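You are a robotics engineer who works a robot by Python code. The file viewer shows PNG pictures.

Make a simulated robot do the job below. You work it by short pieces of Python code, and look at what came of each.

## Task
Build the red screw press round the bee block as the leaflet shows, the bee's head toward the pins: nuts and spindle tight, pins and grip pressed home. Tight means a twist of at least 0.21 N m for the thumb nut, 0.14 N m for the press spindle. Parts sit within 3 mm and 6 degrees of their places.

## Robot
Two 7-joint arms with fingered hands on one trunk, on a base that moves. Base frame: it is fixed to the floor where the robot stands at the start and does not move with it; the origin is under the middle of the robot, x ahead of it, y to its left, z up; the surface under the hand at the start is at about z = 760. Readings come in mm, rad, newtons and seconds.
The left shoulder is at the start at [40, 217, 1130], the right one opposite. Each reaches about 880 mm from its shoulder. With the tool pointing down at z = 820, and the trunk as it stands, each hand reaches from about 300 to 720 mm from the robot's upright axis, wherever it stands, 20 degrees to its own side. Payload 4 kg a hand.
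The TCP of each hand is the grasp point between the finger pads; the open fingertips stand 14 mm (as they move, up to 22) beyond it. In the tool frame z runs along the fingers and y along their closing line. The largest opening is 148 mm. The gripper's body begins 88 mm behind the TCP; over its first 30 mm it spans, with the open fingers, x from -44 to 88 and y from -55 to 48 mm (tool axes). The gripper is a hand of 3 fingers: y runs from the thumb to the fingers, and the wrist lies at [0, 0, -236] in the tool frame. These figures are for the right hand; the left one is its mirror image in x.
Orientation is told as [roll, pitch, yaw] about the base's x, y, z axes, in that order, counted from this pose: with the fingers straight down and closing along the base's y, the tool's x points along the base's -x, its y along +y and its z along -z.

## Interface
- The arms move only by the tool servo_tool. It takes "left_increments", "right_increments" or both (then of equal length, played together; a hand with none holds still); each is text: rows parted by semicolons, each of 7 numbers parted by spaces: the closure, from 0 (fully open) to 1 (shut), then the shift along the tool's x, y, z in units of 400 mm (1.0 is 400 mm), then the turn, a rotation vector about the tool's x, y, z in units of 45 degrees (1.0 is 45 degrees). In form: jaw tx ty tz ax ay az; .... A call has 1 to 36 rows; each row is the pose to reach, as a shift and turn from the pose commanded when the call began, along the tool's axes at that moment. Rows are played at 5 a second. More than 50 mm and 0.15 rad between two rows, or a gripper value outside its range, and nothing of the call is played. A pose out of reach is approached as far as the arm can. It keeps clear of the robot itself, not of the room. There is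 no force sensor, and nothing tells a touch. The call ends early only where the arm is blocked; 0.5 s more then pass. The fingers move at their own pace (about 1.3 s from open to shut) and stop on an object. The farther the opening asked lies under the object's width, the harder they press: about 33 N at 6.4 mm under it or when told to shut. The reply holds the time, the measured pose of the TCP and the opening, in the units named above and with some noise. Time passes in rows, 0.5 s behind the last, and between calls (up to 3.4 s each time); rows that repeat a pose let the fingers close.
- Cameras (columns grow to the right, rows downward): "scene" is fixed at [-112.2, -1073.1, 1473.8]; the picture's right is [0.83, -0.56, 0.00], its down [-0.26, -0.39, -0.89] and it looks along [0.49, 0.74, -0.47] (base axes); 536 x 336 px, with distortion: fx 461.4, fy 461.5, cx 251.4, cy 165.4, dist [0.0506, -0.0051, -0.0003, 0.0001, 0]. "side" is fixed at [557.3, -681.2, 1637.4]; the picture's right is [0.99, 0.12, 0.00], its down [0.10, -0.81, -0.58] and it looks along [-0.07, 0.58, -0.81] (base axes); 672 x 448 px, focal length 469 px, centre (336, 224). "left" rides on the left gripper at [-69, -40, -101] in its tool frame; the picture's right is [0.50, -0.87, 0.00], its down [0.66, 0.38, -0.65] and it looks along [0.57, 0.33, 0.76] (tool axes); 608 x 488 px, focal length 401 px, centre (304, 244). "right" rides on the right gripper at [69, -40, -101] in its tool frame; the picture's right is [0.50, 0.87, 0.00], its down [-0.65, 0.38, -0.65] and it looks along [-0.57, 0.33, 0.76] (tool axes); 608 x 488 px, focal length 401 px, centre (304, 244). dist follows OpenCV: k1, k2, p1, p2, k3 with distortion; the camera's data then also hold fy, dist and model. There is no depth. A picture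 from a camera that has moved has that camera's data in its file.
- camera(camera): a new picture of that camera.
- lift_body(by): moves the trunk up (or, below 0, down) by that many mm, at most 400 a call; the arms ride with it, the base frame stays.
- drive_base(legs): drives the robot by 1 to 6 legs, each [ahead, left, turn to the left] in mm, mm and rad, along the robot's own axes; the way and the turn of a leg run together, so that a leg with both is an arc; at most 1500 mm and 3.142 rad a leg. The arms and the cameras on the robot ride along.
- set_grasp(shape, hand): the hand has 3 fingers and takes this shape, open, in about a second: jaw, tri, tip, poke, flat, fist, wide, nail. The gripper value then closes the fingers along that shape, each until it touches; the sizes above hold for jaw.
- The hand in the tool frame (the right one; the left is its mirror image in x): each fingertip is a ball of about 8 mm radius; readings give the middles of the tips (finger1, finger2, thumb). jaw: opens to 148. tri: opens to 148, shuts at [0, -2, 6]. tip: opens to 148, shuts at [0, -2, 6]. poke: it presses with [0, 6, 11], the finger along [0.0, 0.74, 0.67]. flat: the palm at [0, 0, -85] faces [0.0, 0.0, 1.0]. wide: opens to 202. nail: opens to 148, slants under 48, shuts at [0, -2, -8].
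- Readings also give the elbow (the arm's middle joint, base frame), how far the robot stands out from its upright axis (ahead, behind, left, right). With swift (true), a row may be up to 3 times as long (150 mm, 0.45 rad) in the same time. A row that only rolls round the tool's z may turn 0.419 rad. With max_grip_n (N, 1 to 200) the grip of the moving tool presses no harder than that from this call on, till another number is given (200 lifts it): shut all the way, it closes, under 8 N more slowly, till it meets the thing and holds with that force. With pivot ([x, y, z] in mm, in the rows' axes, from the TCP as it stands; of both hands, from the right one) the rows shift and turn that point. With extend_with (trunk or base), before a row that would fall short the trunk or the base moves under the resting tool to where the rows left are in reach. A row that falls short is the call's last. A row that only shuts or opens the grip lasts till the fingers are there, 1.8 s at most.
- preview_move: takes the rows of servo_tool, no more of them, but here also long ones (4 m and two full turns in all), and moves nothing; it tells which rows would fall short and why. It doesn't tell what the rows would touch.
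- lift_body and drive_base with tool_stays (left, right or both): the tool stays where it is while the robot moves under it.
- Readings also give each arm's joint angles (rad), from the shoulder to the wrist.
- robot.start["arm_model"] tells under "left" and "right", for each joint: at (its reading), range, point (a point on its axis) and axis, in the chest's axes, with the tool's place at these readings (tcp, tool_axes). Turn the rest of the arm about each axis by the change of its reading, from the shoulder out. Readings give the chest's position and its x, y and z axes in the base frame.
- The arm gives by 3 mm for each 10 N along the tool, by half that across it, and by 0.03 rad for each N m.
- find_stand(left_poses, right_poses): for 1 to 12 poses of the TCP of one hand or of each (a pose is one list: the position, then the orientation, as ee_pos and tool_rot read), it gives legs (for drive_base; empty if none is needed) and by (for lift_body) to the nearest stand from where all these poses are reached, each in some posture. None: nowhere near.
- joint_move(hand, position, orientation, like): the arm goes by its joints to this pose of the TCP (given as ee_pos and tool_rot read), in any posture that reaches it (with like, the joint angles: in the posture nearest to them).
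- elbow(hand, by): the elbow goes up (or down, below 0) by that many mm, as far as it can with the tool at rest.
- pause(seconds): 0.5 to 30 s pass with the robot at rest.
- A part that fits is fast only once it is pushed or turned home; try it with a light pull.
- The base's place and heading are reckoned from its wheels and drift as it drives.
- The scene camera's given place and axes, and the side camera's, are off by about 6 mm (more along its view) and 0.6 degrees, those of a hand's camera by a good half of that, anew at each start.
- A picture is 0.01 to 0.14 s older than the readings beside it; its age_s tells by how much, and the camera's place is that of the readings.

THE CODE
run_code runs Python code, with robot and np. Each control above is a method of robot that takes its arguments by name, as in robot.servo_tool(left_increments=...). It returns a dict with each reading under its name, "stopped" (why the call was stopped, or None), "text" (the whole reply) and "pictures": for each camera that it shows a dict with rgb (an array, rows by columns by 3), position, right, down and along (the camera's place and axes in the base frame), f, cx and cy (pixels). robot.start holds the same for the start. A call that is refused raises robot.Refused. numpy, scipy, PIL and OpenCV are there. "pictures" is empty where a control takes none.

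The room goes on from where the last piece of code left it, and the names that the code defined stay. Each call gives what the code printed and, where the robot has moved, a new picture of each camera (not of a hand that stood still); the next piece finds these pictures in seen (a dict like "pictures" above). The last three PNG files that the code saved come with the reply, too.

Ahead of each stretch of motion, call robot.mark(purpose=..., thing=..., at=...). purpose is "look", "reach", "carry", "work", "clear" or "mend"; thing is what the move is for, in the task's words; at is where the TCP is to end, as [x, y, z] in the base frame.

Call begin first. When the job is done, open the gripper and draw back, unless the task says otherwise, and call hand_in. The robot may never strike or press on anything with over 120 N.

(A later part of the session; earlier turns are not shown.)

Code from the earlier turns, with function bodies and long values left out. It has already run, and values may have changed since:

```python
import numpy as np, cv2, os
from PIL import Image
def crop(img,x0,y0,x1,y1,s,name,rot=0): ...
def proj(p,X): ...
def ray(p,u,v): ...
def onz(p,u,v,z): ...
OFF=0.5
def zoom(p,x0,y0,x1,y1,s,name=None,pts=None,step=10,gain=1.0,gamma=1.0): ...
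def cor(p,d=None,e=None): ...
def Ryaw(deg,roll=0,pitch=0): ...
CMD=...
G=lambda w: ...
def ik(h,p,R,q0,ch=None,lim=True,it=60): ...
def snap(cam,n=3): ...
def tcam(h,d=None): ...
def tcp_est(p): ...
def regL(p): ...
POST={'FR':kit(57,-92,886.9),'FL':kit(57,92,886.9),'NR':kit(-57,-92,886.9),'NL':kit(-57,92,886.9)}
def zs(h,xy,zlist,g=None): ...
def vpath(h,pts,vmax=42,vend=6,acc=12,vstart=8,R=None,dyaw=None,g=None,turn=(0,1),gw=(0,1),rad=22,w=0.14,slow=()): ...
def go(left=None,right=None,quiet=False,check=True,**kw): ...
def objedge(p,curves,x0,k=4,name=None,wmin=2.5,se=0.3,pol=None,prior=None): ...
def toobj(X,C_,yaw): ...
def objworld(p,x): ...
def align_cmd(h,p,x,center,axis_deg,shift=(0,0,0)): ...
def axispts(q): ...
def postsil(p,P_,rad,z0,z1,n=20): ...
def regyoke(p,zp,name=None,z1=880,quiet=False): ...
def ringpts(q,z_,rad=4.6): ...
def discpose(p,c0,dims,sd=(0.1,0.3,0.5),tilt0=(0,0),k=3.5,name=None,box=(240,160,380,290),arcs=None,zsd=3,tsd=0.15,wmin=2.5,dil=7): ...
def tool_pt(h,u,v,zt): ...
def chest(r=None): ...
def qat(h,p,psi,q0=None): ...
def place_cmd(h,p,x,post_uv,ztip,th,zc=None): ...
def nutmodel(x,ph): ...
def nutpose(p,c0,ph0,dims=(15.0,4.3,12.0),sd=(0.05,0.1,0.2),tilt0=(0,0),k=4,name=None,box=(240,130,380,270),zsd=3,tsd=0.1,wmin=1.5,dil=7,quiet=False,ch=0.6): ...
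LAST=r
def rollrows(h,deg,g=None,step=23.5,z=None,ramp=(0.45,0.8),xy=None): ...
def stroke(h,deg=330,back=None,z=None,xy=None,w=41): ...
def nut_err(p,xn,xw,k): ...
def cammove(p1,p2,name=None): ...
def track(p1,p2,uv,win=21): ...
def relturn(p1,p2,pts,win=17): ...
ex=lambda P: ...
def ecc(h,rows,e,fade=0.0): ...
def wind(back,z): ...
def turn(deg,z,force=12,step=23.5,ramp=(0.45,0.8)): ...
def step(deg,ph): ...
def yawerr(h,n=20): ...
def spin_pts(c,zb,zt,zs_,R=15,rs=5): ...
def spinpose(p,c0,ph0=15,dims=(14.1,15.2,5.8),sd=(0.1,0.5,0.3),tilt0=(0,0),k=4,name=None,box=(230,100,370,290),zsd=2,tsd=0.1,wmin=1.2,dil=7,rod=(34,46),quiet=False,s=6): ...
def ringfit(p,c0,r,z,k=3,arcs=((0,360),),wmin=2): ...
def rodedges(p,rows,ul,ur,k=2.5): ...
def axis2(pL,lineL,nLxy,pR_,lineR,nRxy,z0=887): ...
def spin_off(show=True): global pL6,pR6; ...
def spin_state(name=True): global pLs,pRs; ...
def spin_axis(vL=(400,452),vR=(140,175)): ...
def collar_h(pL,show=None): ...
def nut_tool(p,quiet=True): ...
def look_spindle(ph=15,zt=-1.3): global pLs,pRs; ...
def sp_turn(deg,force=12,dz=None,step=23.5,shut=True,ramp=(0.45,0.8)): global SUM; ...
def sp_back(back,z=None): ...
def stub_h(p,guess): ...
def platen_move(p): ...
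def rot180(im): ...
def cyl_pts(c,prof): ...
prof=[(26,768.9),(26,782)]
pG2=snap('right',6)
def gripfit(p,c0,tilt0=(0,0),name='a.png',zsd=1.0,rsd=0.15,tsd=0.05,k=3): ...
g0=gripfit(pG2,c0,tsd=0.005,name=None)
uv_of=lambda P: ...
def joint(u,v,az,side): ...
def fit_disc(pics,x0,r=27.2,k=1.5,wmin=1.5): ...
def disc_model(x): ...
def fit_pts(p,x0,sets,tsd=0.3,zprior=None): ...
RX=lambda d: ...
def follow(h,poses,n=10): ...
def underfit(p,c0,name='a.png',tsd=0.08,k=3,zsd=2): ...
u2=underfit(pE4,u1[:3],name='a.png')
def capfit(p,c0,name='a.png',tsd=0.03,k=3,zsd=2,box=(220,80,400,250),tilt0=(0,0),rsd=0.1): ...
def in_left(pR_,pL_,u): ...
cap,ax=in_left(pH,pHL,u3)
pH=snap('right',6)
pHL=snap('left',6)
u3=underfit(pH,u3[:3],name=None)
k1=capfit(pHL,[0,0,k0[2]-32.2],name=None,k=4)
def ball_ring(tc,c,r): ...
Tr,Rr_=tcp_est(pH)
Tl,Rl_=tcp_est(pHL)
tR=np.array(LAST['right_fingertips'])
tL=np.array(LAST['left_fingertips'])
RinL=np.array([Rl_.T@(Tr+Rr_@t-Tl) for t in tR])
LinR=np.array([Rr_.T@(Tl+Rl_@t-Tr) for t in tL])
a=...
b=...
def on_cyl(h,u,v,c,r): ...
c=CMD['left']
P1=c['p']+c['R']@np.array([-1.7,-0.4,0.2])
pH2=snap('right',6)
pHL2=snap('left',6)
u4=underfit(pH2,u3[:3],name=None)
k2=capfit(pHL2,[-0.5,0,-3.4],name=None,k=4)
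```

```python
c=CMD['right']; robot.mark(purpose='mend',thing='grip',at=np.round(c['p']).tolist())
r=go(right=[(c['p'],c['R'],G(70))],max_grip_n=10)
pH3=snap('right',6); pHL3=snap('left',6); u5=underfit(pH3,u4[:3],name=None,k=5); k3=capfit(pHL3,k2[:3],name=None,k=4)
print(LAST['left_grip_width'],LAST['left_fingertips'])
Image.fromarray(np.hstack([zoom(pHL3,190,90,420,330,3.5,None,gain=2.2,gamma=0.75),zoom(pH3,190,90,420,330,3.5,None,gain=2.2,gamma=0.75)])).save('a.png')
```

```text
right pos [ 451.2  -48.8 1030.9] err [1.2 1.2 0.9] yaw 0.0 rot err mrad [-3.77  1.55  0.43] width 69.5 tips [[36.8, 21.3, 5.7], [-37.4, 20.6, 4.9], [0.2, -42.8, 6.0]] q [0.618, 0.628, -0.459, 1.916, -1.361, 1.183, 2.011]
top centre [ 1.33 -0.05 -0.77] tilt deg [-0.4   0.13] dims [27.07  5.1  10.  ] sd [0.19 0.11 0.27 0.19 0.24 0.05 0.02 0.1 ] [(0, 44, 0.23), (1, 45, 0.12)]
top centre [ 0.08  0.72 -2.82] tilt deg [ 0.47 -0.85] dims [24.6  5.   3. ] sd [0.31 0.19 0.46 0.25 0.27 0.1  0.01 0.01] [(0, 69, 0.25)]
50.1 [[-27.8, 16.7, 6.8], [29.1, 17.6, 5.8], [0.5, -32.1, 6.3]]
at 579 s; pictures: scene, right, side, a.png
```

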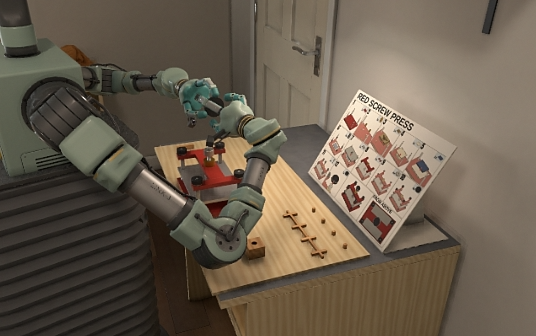

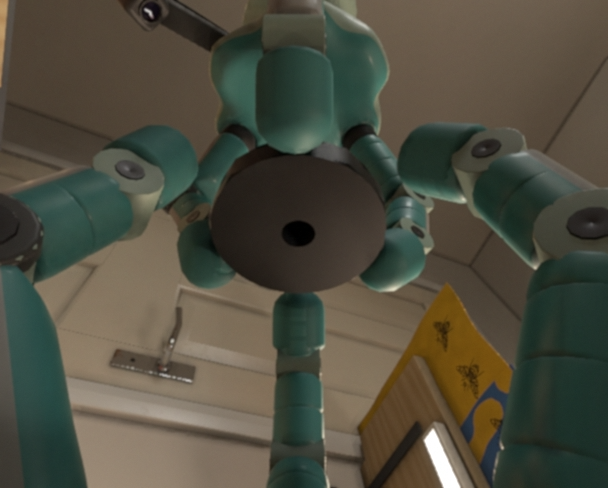

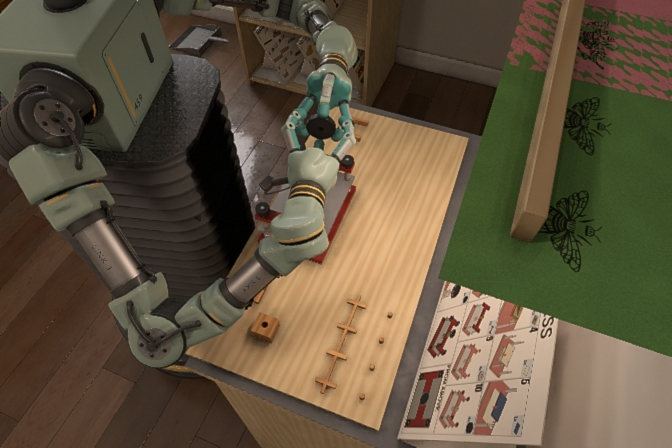

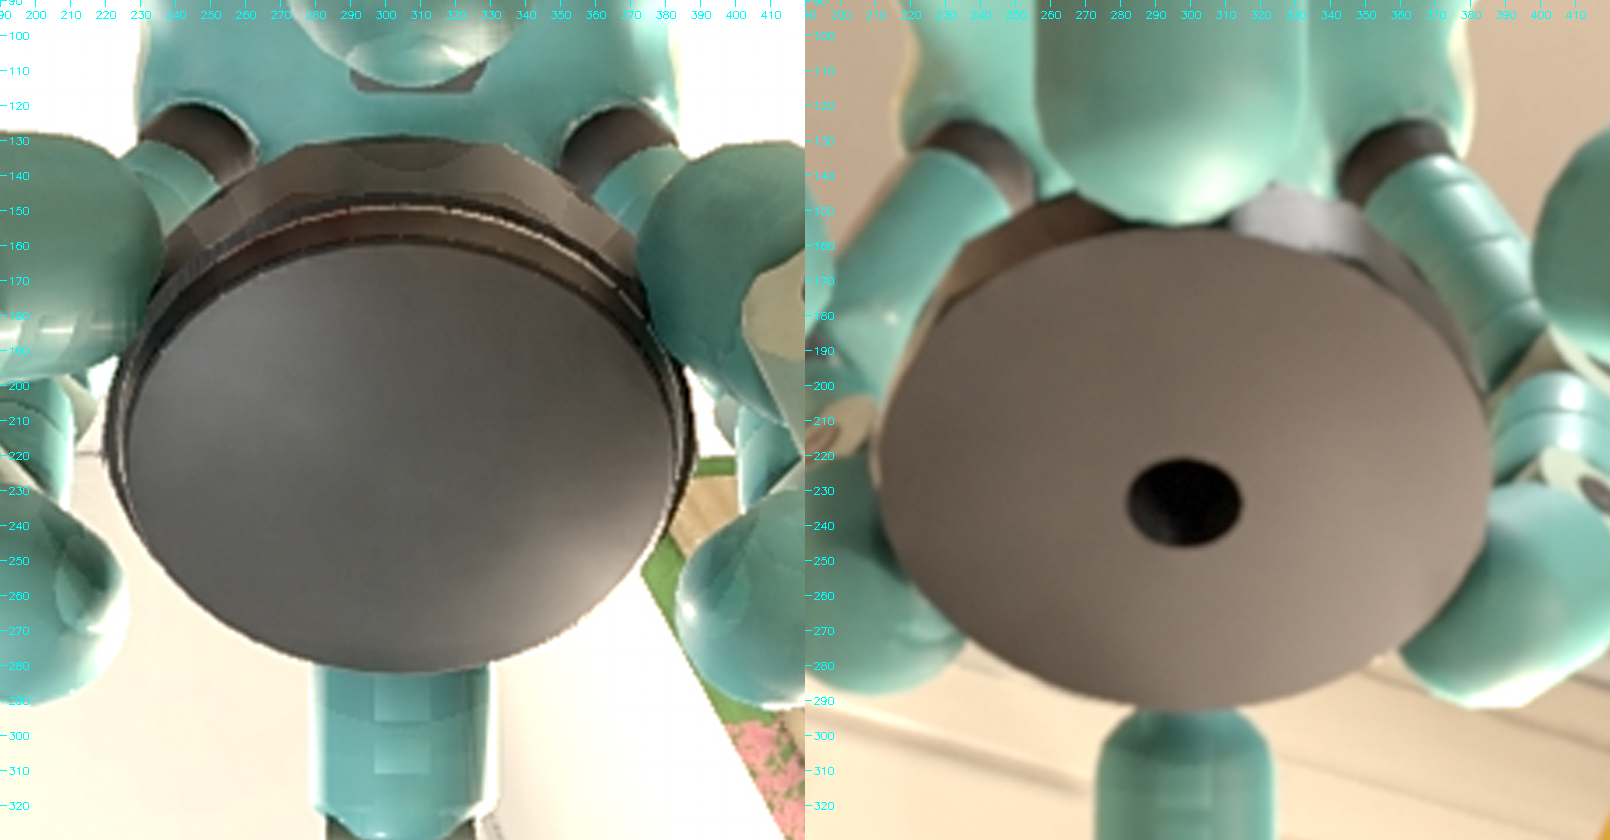

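```python
cr=CMD['right']['p']; cl=CMD['left']['p']
Rr=vpath('right',[cr+[0,-75,0],[420,-215,1000],[418,-220,945]],vmax=26,vend=5,vstart=8,acc=7,rad=40)
TG=np.array([417.1,-61.3])
L=vpath('left',[[430,-52,1020],[*TG,985],[*TG,944]],vmax=12,vend=2.5,vstart=4,acc=3,R=Ryaw(162),turn=(0,0.7),rad=25,w=0.11)
L=[(cl,CMD['left']['R'],1.0)]*3+L
print(len(L),len(Rr),[np.round(a[0]).tolist() for a in L[::2]],[np.round(a[0]).tolist() for a in Rr[::2]], LAST['right_elbow'])
q=np.array(LAST['right_joint angles'])
for a in Rr: q,e=ik('right',a[0],a[1],q,ch=chest(),lim=False)
print(q)
robot.mark(purpose='carry',thing='grip',at=[417,-61,927])
r=go(left=L,right=Rr,max_grip_n=10)
pK=snap('left',8); pKR=snap('right',8); k4=capfit(pK,k3[:3],name=None,k=3); print(tcp_est(pK)[0]-CMD['left']['p'],LAST['right_elbow'])
zoom(pK,200,70,410,300,4.5,'a.png',gain=1.5,gamma=0.8); zoom(pKR,230,10,380,150,7,'b.png',gain=1.8,gamma=0.8);
```

```text
23 11 [[449.0, -38.0, 1028.0], [449.0, -38.0, 1028.0], [442.0, -43.0, 1025.0], [435.0, -48.0, 1022.0], [429.0, -52.0, 1016.0], [426.0, -55.0, 1008.0], [422.0, -57.0, 999.0], [420.0, -59.0, 991.0], [418.0, -60.0, 982.0], [417.0, -61.0, 972.0], [417.0, -61.0, 955.0], [417.0, -61.0, 944.0]] [[450.0, -61.0, 1030.0], [450.0, -103.0, 1030.0], [441.0, -151.0, 1021.0], [426.0, -197.0, 1006.0], [419.0, -218.0, 968.0], [418.0, -220.0, 945.0]] [239.7, -419.5, 910.3]
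[ 0.31  0.89 -0.27  1.64 -1.15  1.61  1.35]
left pos [416.6 -60.1 943.8] err [-0.5  1.2 -0.2] yaw 161.9 rot err mrad [-0.97  3.47 -1.43] width 49.8 tips [[-27.6, 16.3, 5.2], [28.9, 16.0, 4.7], [0.5, -32.1, 6.3]] q [2.285, -0.148, -2.321, 1.74, -0.984, 0.944, 2.248]
right pos [ 416.5 -220.9  945.8] err [-1.5 -0.9  0.8] yaw 0.1 rot err mrad [2.19 0.55 0.75] width 69.7 tips [[37.0, 21.9, 5.0], [-37.4, 20.6, 4.9], [0.2, -42.5, 6.2]] q [0.304, 0.885, -0.25, 1.662, -1.161, 1.604, 1.374]
top centre [-0.    0.55 -2.34] tilt deg [ 0.38 -1.1 ] dims [24.6  5.   3. ] sd [0.31 0.18 0.44 0.23 0.26 0.1  0.01 0.01] [(0, 72, 0.17)]
[ 0.09 -0.91  0.45] [140.0, -496.3, 921.1]
at 584 s; pictures: scene, right, left, side, a.png, b.png
```

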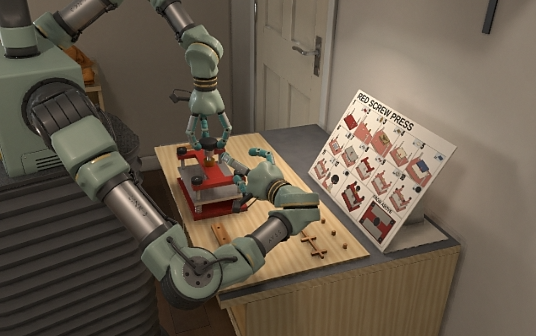

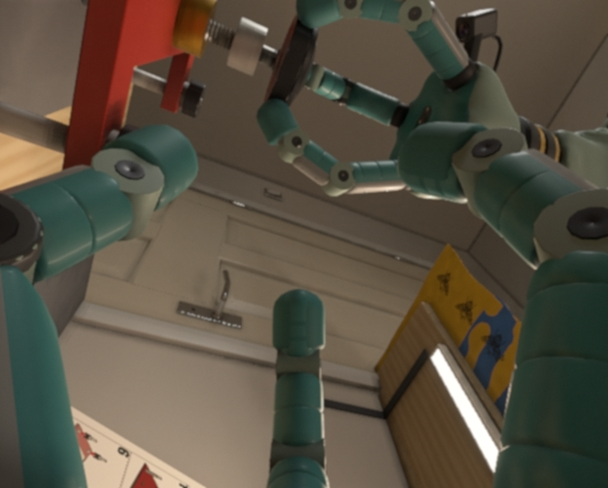

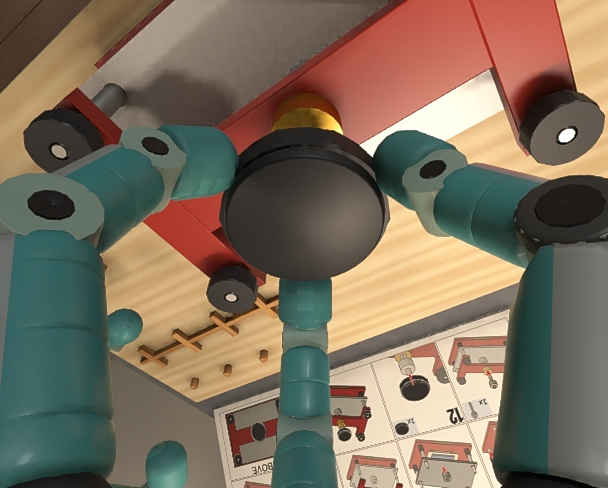

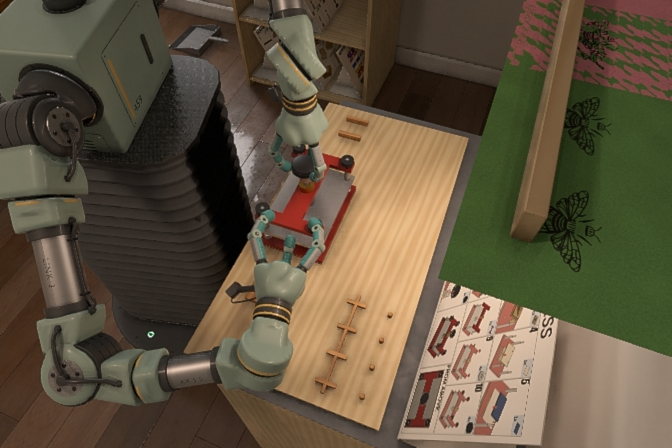

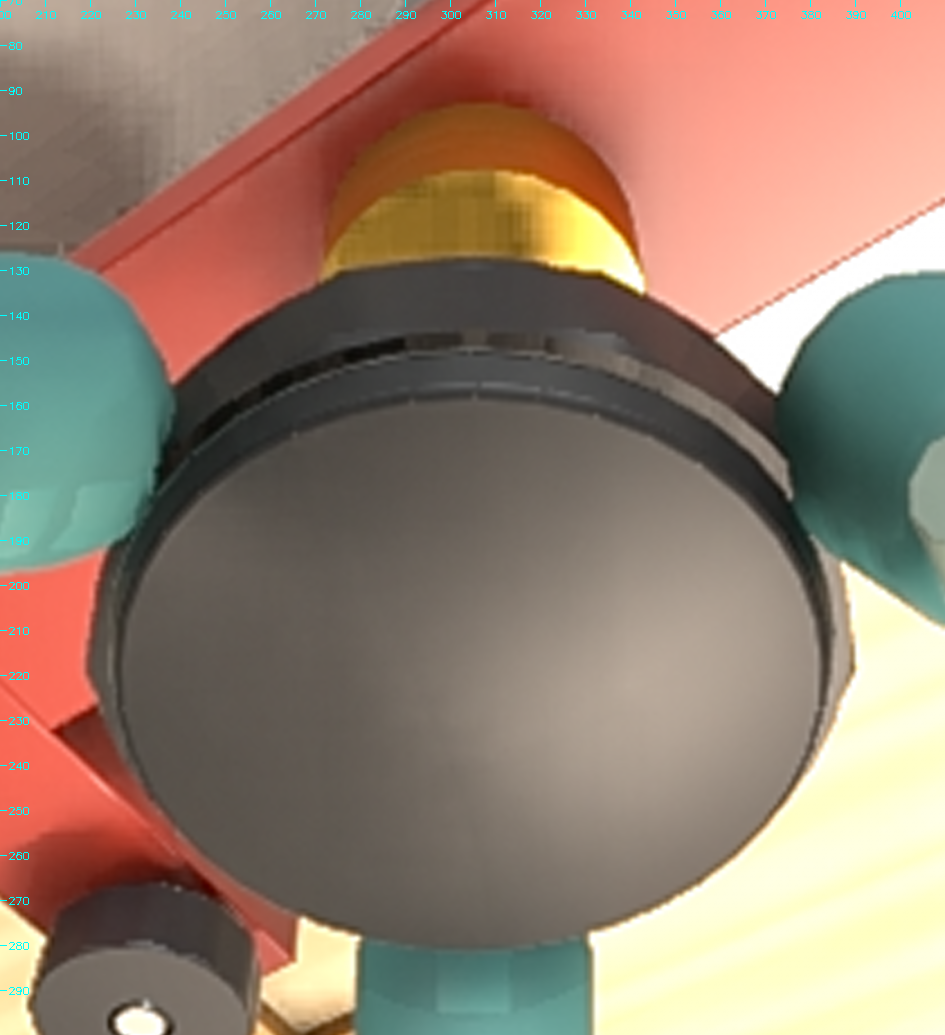

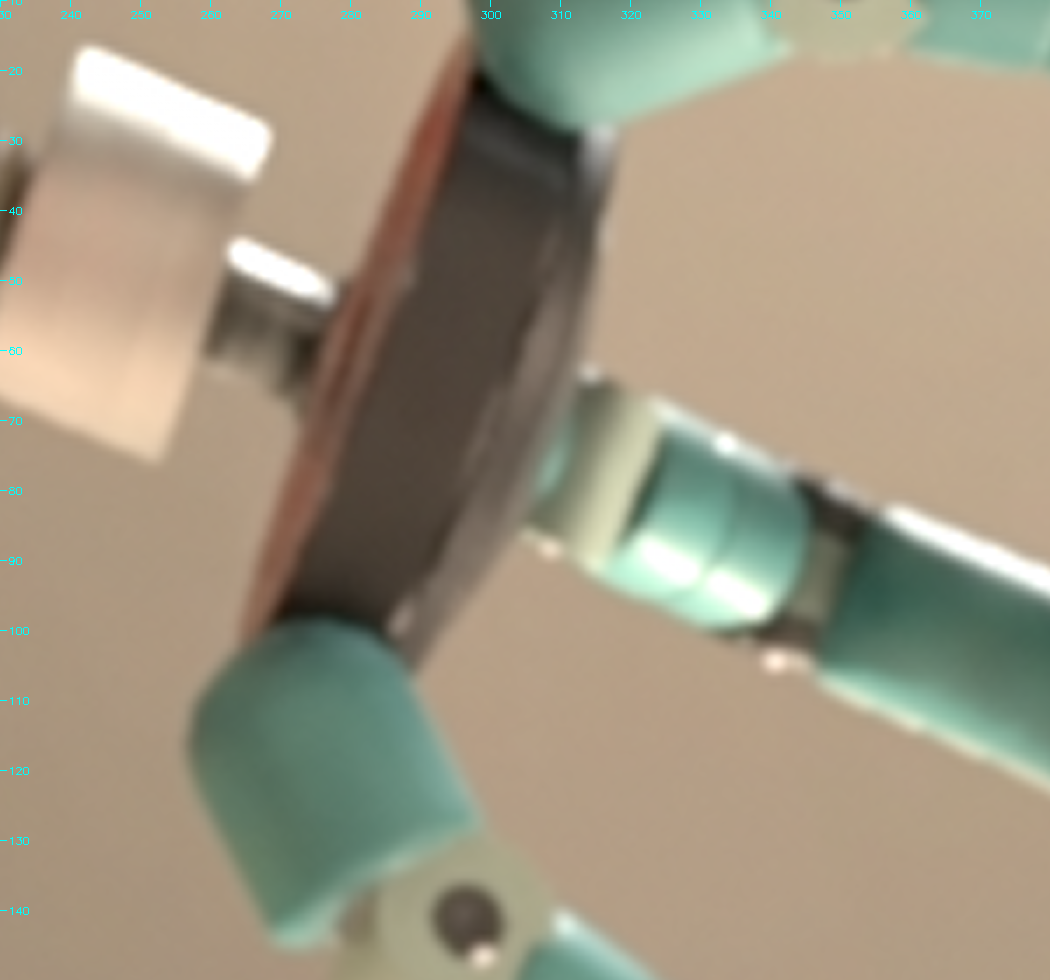

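```python
def side_view(p,name='b.png',s=14,w=42,z0=880,z1=965,gain=1.8,gamma=0.75,pts=None):
    q=cor(p); d=np.array([418.0,-63.5])-q['position'][:2]; d/=np.linalg.norm(d); e=np.array([d[1],-d[0]])
    a,z=np.meshgrid(np.arange(-w,w,1/s),np.arange(z1,z0,-1/s)); X=np.stack([418.0+a*e[0],-63.5+a*e[1],z],-1)
    uv=proj(q,X).astype(np.float32); im=cv2.remap(np.asarray(p['rgb'],np.float32),uv[...,0]-OFF,uv[...,1]-OFF,cv2.INTER_CUBIC)
    raw=im.copy(); im=np.ascontiguousarray((255*(np.clip(im*gain,0,255)/255)**gamma).astype(np.uint8))
    for t in range(-40,41,5):
        j=int((t+w)*s); cv2.line(im,(j,0),(j,8),(0,255,255),1); cv2.putText(im,str(t),(j-8,20),0,0.4,(0,255,255),1)
    for t in range(z0,z1,5):
        i=int((z1-t)*s); cv2.line(im,(0,i),(8,i),(0,255,255),1); cv2.putText(im,str(t),(10,i+4),0,0.4,(0,255,255),1)
    if name: Image.fromarray(im).save(name)
    print('camera',q['position'],'right =',e); return raw,e
raw,eS=side_view(pKR)
nK,uvK=ringfit(pK,[417.8,-63.5],16.0,887,arcs=((65,200),),k=5)
qK=cor(pK); Tl,Rl_=tcp_est(pK)
posts=[]
for nm,(u,v) in dict(NR=(59,152),FR=(231.5,298),FL=(567.5,135)).items():
    c0=onz(qK,u,v,887.3)[:2]; x_,_=ringfit(pK,c0,3.2,887.6,k=2); posts.append(x_[:2]); print(nm,x_[:2]-np.array(POST[nm])[:2])
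print('mid NR-FL',(posts[0]+posts[2])/2,'disc hole',Tl+Rl_@(k4[:3]+[0,0,13]))
```

```text
camera [ 344.01 -320.27  914.01] right = [ 0.96 -0.28]
ring [418.5  -63.71  16.11] n 27 res 0.12
ring [ 340.84 -139.23    3.09] n 72 res 0.13
NR [ 0.66 -0.12]
ring [ 452.   -166.4     3.15] n 72 res 0.01
FR [ 1.11 -0.11]
ring [495.94  13.06   3.13] n 72 res 0.12
FL [1.17 0.67]
mid NR-FL [418.39 -63.09] disc hole [416.95 -62.75 933.8 ]
at 584 s; pictures: b.png
```

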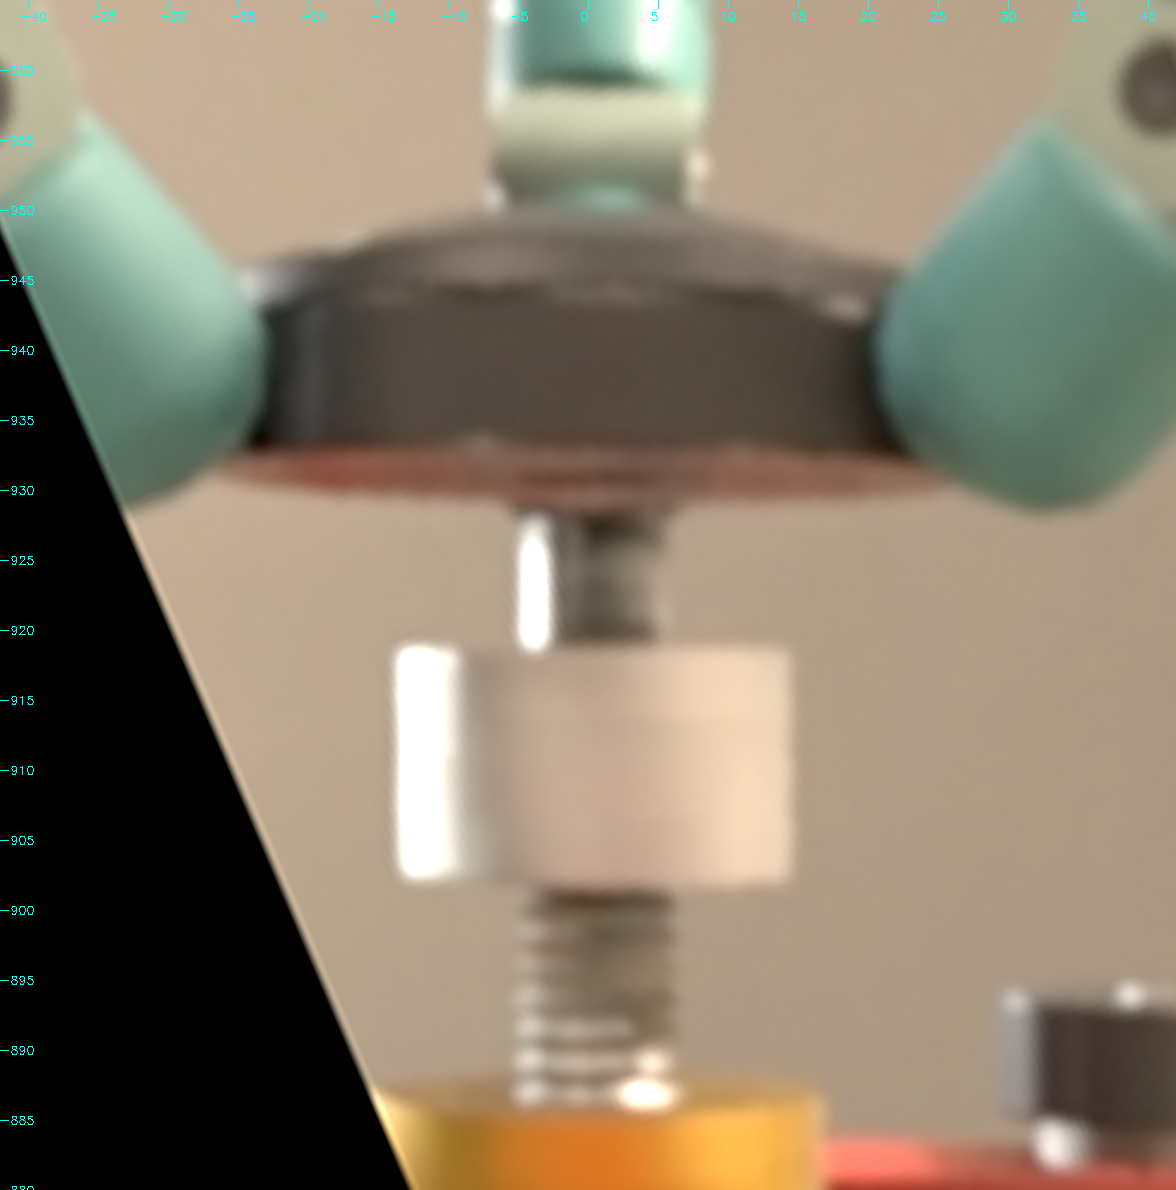

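```python
import matplotlib; matplotlib.use('Agg'); import matplotlib.pyplot as plt
def prof(raw,z0,z1,s=14,ztop=965): return raw[int((ztop-z1)*s):int((ztop-z0)*s)].mean(0)
a=np.arange(-42,42,1/14)
fig,ax=plt.subplots(3,1,figsize=(12,11))
for z in (930,930.5,931,931.5): ax[0].plot(a,prof(raw,z-0.25,z+0.25)[:,0],label=str(z))
ax[0].set_xlim(-15,15); ax[0].set_ylim(20,90); ax[0].legend(); ax[0].grid()
ax[1].plot(a,prof(raw,906,916)); ax[1].plot(a,prof(raw,921,926)[:,1],'k'); ax[1].set_xlim(-20,20); ax[1].grid()
ax[2].plot(a,prof(raw,938,940)); ax[2].grid()
plt.savefig('a.png'); plt.close()
crop=raw[int((965-936)*14):int((965-922)*14),int(27*14):int(57*14)]; Image.fromarray(cv2.resize(np.clip((crop-20)*3,0,255).astype(np.uint8),None,fx=2.5,fy=2.5)).save('b.png')
```

```text
Traceback (most recent call last):
  File "code310", line 1, in <module>
    import matplotlib; matplotlib.use('Agg'); import matplotlib.pyplot as plt
    ^^^^^^^^^^^^^^^^^
ModuleNotFoundError: No module named 'matplotlib'
at 584 s; pictures: none, as the robot has not moved
```

```python
def prof(raw,z0,z1,s=14,ztop=965): return raw[int((ztop-z1)*s):int((ztop-z0)*s)].mean(0)
a=np.arange(-42,42,1/14); A=np.arange(-10,10.1,1.0)
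print(A)
for z in (930,930.5,931,931.5): print(z,np.interp(A,a,prof(raw,z-0.25,z+0.25)[:,0]).round(0))
def edges1(pr,lo,hi):
    g=np.abs(np.gradient(cv2.GaussianBlur(pr.astype(np.float32)[:,None,:],(1,9),0)[:,0],axis=0)).sum(1); m=(a>lo)&(a<hi); return round(a[m][g[m].argmax()],2)
print('collar',edges1(prof(raw,906,916),-16,-12),edges1(prof(raw,906,916),12,17),'stub',edges1(prof(raw,921,926),-7,-4),edges1(prof(raw,921,926),3,7),'fingers',edges1(prof(raw,938,940),-26,-20),edges1(prof(raw,938,940),18,24))
crop=raw[int((965-936)*14):int((965-922)*14),int(27*14):int(57*14)]; Image.fromarray(cv2.resize(np.clip((crop-20)*3,0,255).astype(np.uint8),None,fx=2.5,fy=2.5)).save('b.png')
```

```text
[-10.  -9.  -8.  -7.  -6.  -5.  -4.  -3.  -2.  -1.   0.   1.   2.   3.   4.   5.   6.   7.   8.   9.  10.]
930 [64. 61. 60. 59. 57. 56. 54. 53. 54. 55. 54. 54. 51. 50. 49. 51. 54. 56. 58. 63. 65.]
930.5 [60. 59. 56. 56. 55. 53. 48. 47. 46. 47. 46. 45. 44. 43. 44. 48. 51. 53. 54. 60. 63.]
931 [59. 58. 55. 56. 55. 52. 48. 46. 46. 46. 45. 42. 42. 42. 43. 46. 50. 52. 53. 59. 62.]
931.5 [60. 59. 56. 57. 57. 55. 52. 52. 52. 51. 50. 47. 47. 46. 47. 48. 50. 53. 54. 59. 62.]
collar -13.43 14.43 stub -4.71 4.71 fingers -23.21 20.79
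at 584 s; pictures: b.png
```

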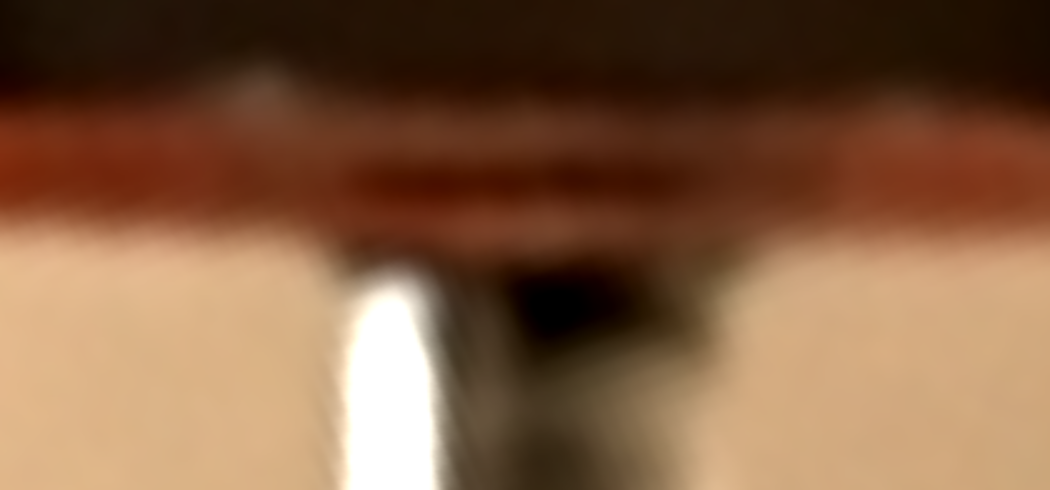

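```python
TG=CMD['left']['p'][:2]+[0.5,0.45]
robot.mark(purpose='work',thing='grip',at=[417,-61,930])
r=go(left=zs('left',TG,[943.8,943,942,941,940,939]),max_grip_n=10)
def grip_state(k=None):
    global pK,pKR,kk_
    pK=snap('left',6); pKR=snap('right',6); kk_=capfit(pK,kk_[:3],name=None,k=4); Tl=tcp_est(pK)[0]; print('tcp',Tl,'err',Tl-CMD['left']['p'])
    raw,e=side_view(pKR,s=11,z0=895,z1=960); return raw
kk_=k4; raw=grip_state()
```

```text
left pos [416.9 -60.9 940.2] err [-0.7  -0.05  1.2 ] yaw 161.9 rot err mrad [-1.28  2.52 -1.43] width 49.8 tips [[-27.6, 16.3, 5.2], [28.7, 16.9, 5.3], [0.5, -32.1, 6.3]] q [2.25, -0.127, -2.292, 1.738, -1.056, 0.97, 2.285]
top centre [ 0.01  0.66 -2.34] tilt deg [ 0.38 -1.08] dims [24.6  5.   3. ] sd [0.31 0.18 0.44 0.22 0.26 0.1  0.01 0.01] [(0, 68, 0.13)]
tcp [418.09 -62.05 939.52] err [ 0.49 -1.2   0.52]
camera [ 343.71 -320.47  914.01] right = [ 0.96 -0.28]
at 585 s; pictures: scene, left, side, b.png
```

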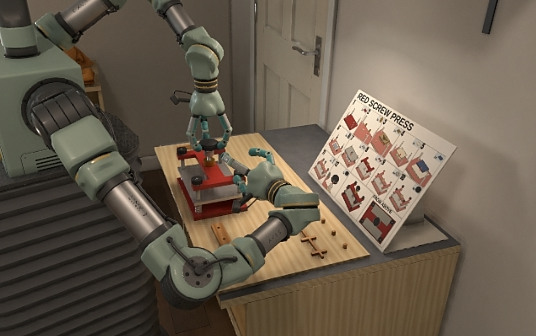

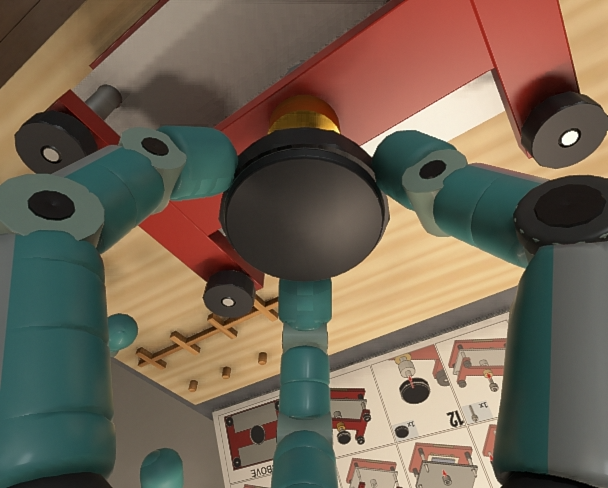

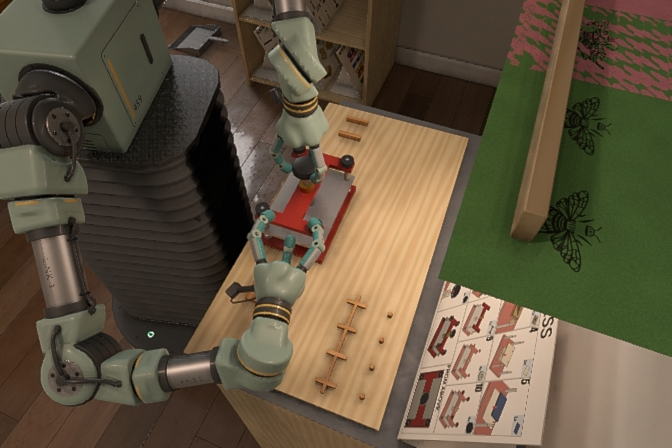

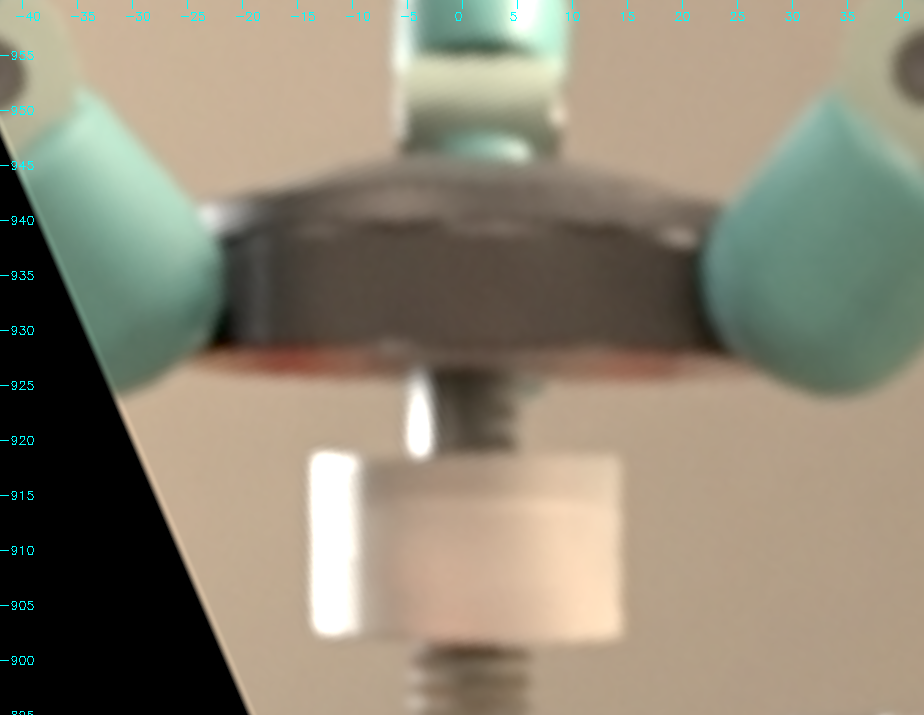

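```python
r=go(left=zs('left',TG,[937.8,936.4,935,933.5,932,930.5,929]),max_grip_n=14)
raw=grip_state()
```

```text
left pos [418.  -61.4 930.7] err [ 0.4  -0.55  1.7 ] yaw 161.9 rot err mrad [-0.33  2.21 -1.43] width 50.3 tips [[-28.7, 16.9, 5.1], [28.0, 15.4, 5.8], [1.2, -31.0, 4.9]] q [2.206, -0.112, -2.265, 1.74, -1.136, 0.993, 2.334]
top centre [-0.1   1.07 -2.84] tilt deg [ 0.77 -0.34] dims [24.6  5.   3. ] sd [0.31 0.18 0.44 0.22 0.26 0.1  0.01 0.01] [(0, 66, 0.14)]
tcp [418.69 -60.51 931.1 ] err [1.09 0.34 2.1 ]
camera [ 343.51 -320.37  914.11] right = [ 0.96 -0.28]
at 587 s; pictures: scene, left, side, b.png
```

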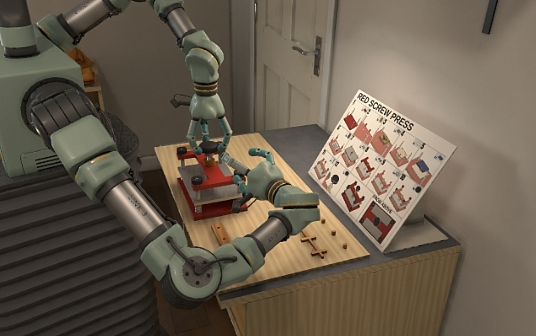

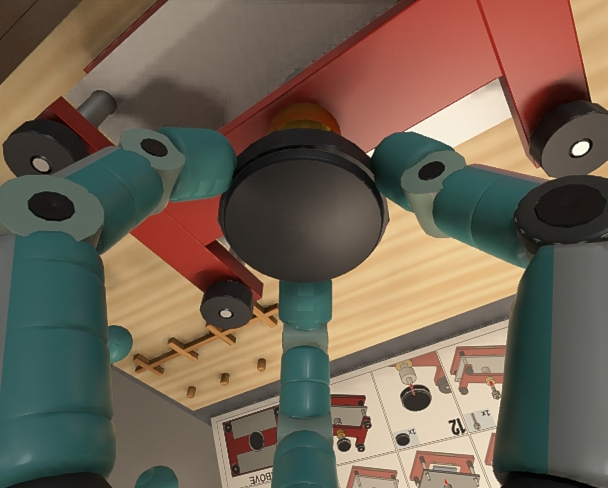

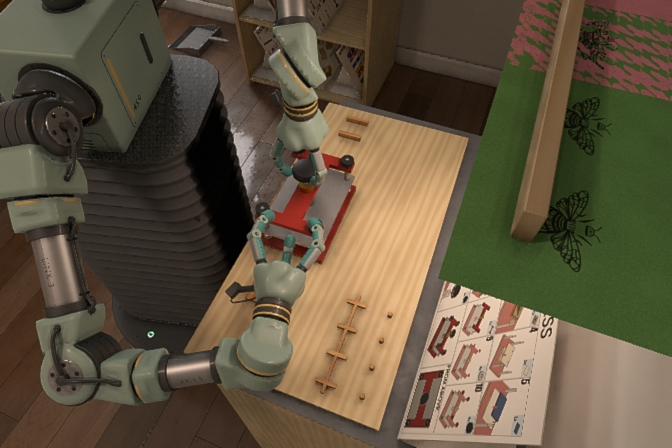

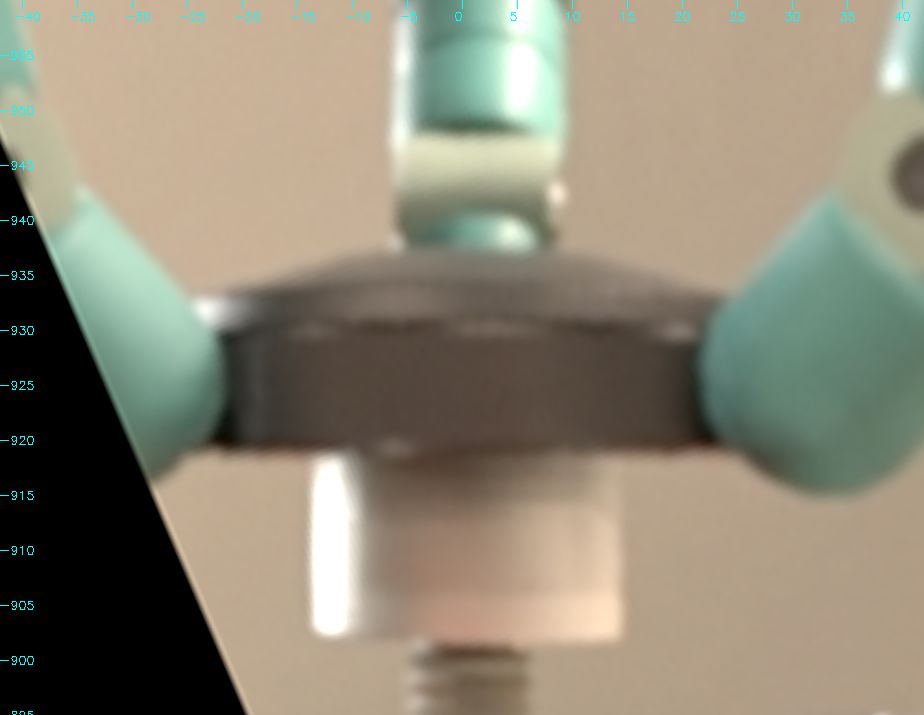

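```python
r=go(left=zs('left',TG,[927.5,926,924.6,924.6]),max_grip_n=16)
raw_press=grip_state()
```

```text
left pos [418.3 -62.5 931.2] err [ 0.7  -1.65  6.6 ] yaw 162.0 rot err mrad [-0.95  0.31  0.57] width 50.3 tips [[-28.4, 16.3, 4.5], [28.0, 15.4, 5.8], [1.2, -31.0, 4.9]] q [2.203, -0.113, -2.265, 1.738, -1.138, 0.991, 2.337]
top centre [-0.22  1.01 -3.3 ] tilt deg [ 0.77 -0.21] dims [24.6  5.   3. ] sd [0.31 0.18 0.44 0.23 0.25 0.1  0.01 0.01] [(0, 68, 0.12)]
tcp [418.44 -63.12 929.89] err [ 0.84 -2.27  5.29]
camera [ 344.31 -319.67  915.71] right = [ 0.96 -0.28]
at 588 s; pictures: scene, side, b.png
```

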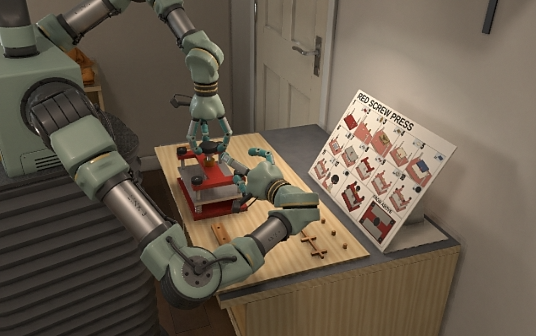

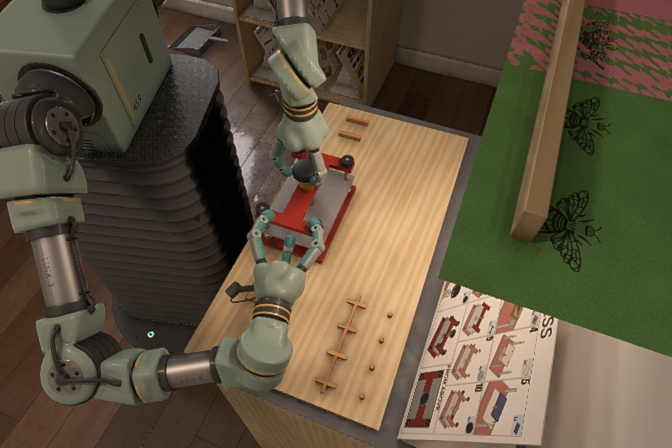

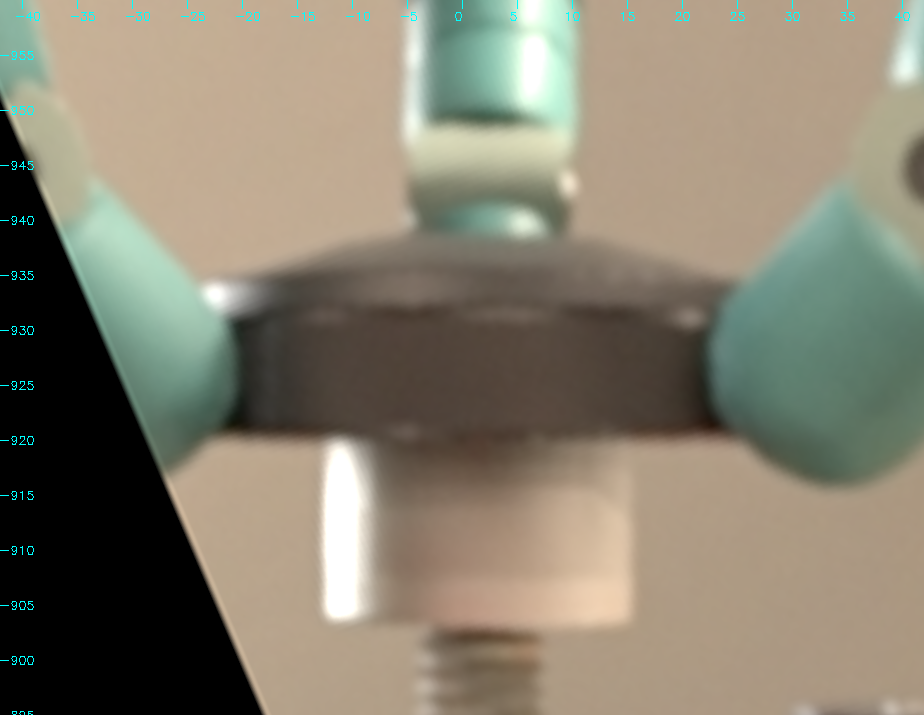

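```python
pKR_press=pKR
r=go(left=zs('left',TG,[927.5,930,931.5,932.7]),max_grip_n=16)
raw_pull=grip_state()
pts=np.array([(272,60),(285,35),(255,50),(245,25),(225,35)],float); print(track(pKR_press,pKR,pts,win=11)-pts)
```

```text
left pos [417.6 -61.2 931.7] err [ 0.   -0.35 -1.  ] yaw 161.9 rot err mrad [-0.33  2.21 -1.43] width 50.2 tips [[-28.2, 17.1, 5.2], [27.9, 17.6, 4.4], [1.2, -31.0, 4.9]] q [2.208, -0.11, -2.264, 1.742, -1.134, 0.993, 2.334]
top centre [-0.29  1.09 -2.71] tilt deg [ 0.82 -0.4 ] dims [24.59  5.    3.  ] sd [0.31 0.18 0.45 0.23 0.26 0.1  0.01 0.01] [(0, 67, 0.16)]
tcp [417.53 -61.38 932.09] err [-0.07 -0.53 -0.61]
camera [ 344.72 -319.47  916.31] right = [ 0.96 -0.28]
[[ 1.49 -1.12]
 [ 1.95 -1.81]
 [ 2.33 -3.22]
 [ 1.48 -1.39]
 [ 1.17 -0.87]]
at 589 s; pictures: scene, side, b.png
```

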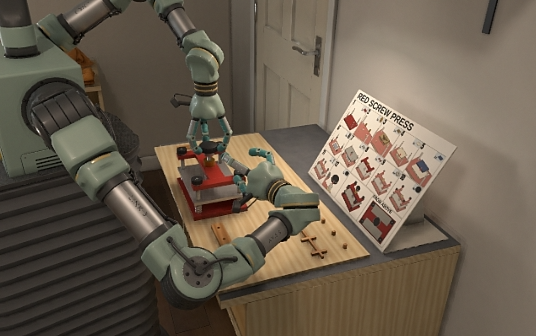

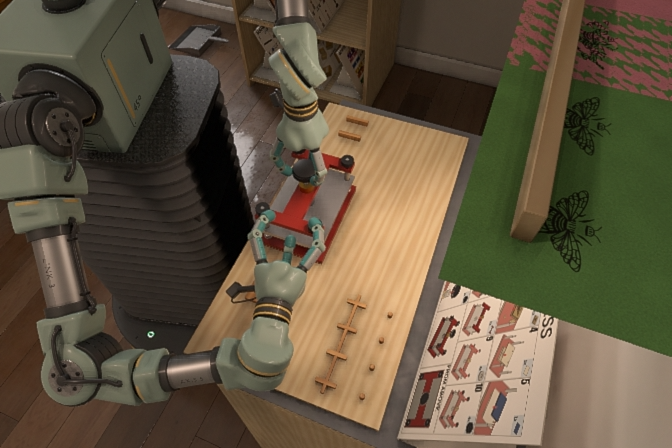

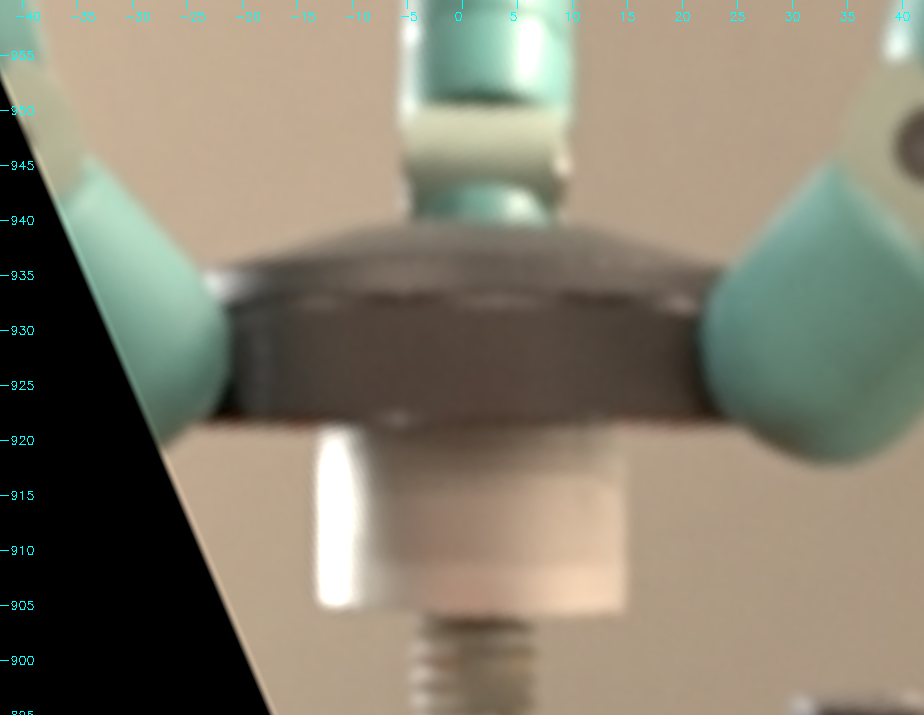

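```python
pKR_a=pKR; pK_a=pK
r=go(left=zs('left',TG,[933.6,934.4]),max_grip_n=16)
raw_pull2=grip_state()
def zprofile(raw,a0,a1,s=11,w=42,z1=960): 
    pr=raw[:,int((a0+w)*s):int((a1+w)*s)].mean(1).mean(1); z=z1-np.arange(len(pr))/s; g=np.abs(np.gradient(cv2.GaussianBlur(pr.astype(np.float32)[:,None],(1,7),0)[:,0])); return z,g
for nm,rw in (('press',raw_press),('pull',raw_pull),('pull2',raw_pull2)):
    z,g=zprofile(rw,16.5,20); m=(z>915)&(z<927); zu=z[m][g[m].argmax()]
    z,g=zprofile(rw,8,13); m=(z>899)&(z<908); zb=z[m][g[m].argmax()]; print(nm,'underside above the collar bottom',round(zu-zb,2))
```

```text
left pos [417.5 -61.7 932.8] err [-0.1  -0.85 -1.6 ] yaw 162.0 rot err mrad [-0.97  3.47 -0.43] width 50.0 tips [[-28.2, 17.1, 5.2], [28.0, 16.2, 5.0], [1.1, -31.1, 7.0]] q [2.21, -0.11, -2.264, 1.742, -1.134, 0.995, 2.334]
top centre [-0.42  0.95 -2.28] tilt deg [ 0.9  -0.49] dims [24.6  5.   3. ] sd [0.31 0.18 0.45 0.23 0.27 0.1  0.01 0.01] [(0, 67, 0.18)]
tcp [418.33 -61.04 932.03] err [ 0.73 -0.19 -2.37]
camera [ 344.82 -319.27  916.51] right = [ 0.96 -0.28]
press underside above the collar bottom 16.91
pull underside above the collar bottom 17.09
pull2 underside above the collar bottom 17.0
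at 589 s; pictures: scene, side, b.png
```

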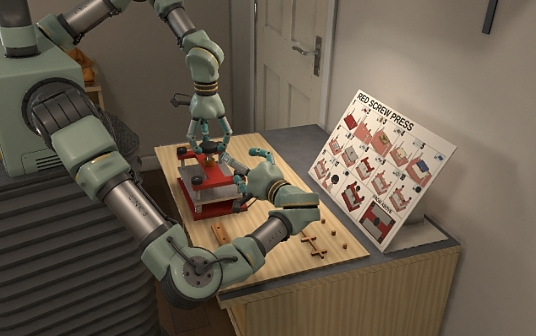

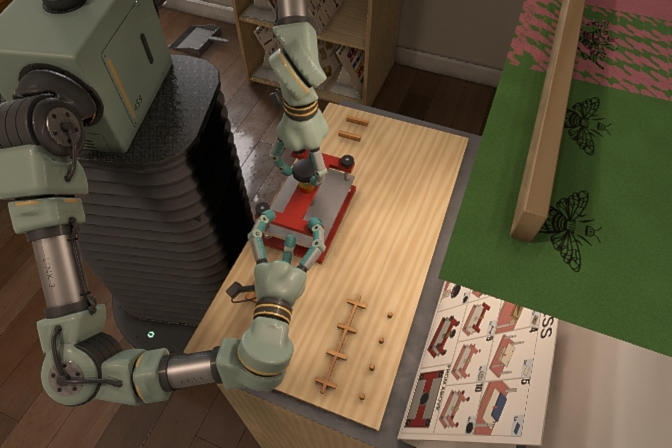

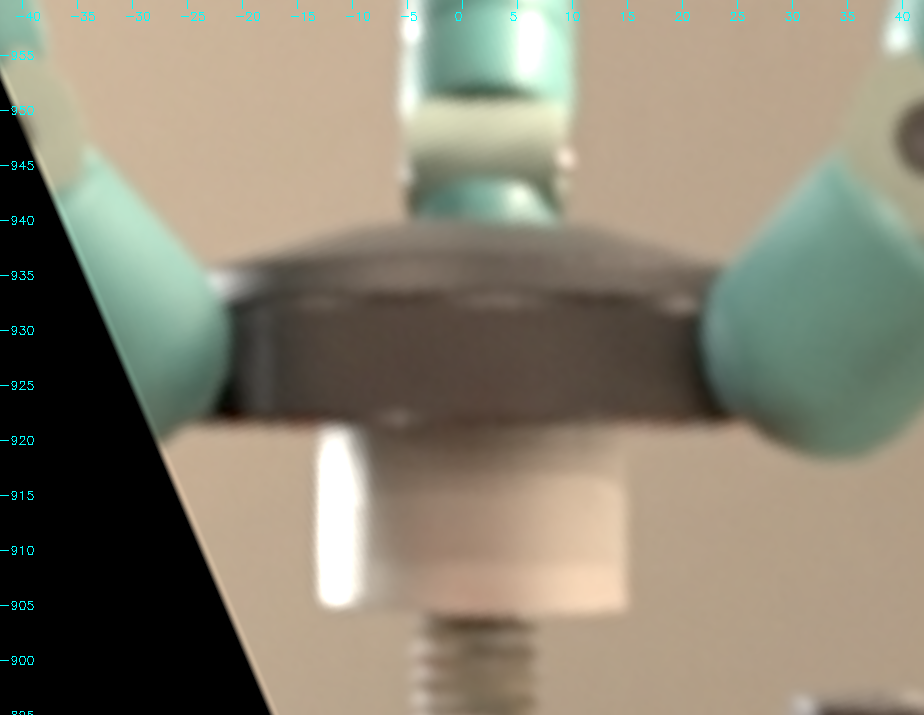

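```python
c=CMD['left']; robot.mark(purpose='clear',thing='grip',at=[360,150,1000])
p1=np.r_[TG,931.5]
r=go(left=[(p1,c['R'],1.0),(p1,c['R'],G(76))],max_grip_n=10,quiet=True)
L=vpath('left',[[*TG,985],[360,150,1000]],vmax=34,vend=6,vstart=6,acc=8,rad=25)
Rr=vpath('right',[[410,-290,1000]],vmax=14,vend=4,vstart=5,acc=4)
r=go(left=L,right=Rr)
fL=snap('left',8); fR=snap('right',8); sc=snap('scene',10); sd=snap('side',10)
zoom(sc,160,120,270,230,9,'a.png',gain=1.4,gamma=0.85,step=0); zoom(sd,235,130,375,280,7,'b.png',gain=1.4,gamma=0.85,step=0);
```

```text
left pos [ 360.3  149.2 1000.6] err [ 0.3 -0.8  0.6] yaw 161.8 rot err mrad [-2.54  1.88 -3.43] width 75.4 tips [[-40.8, 22.9, 6.4], [40.3, 22.6, 6.2], [0.5, -45.5, 5.2]] q [2.384, 0.555, -2.231, 2.258, -1.44, 1.25, 2.253]
right pos [ 410.4 -289.2  999.1] err [ 0.4  0.8 -0.9] yaw 0.1 rot err mrad [2.19 0.55 0.75] width 69.7 tips [[37.0, 21.9, 5.0], [-37.4, 20.6, 4.9], [0.2, -42.5, 6.2]] q [0.328, 1.033, -0.178, 1.583, -1.079, 1.77, 1.314]
at 593 s; pictures: scene, right, left, side, a.png, b.png
```

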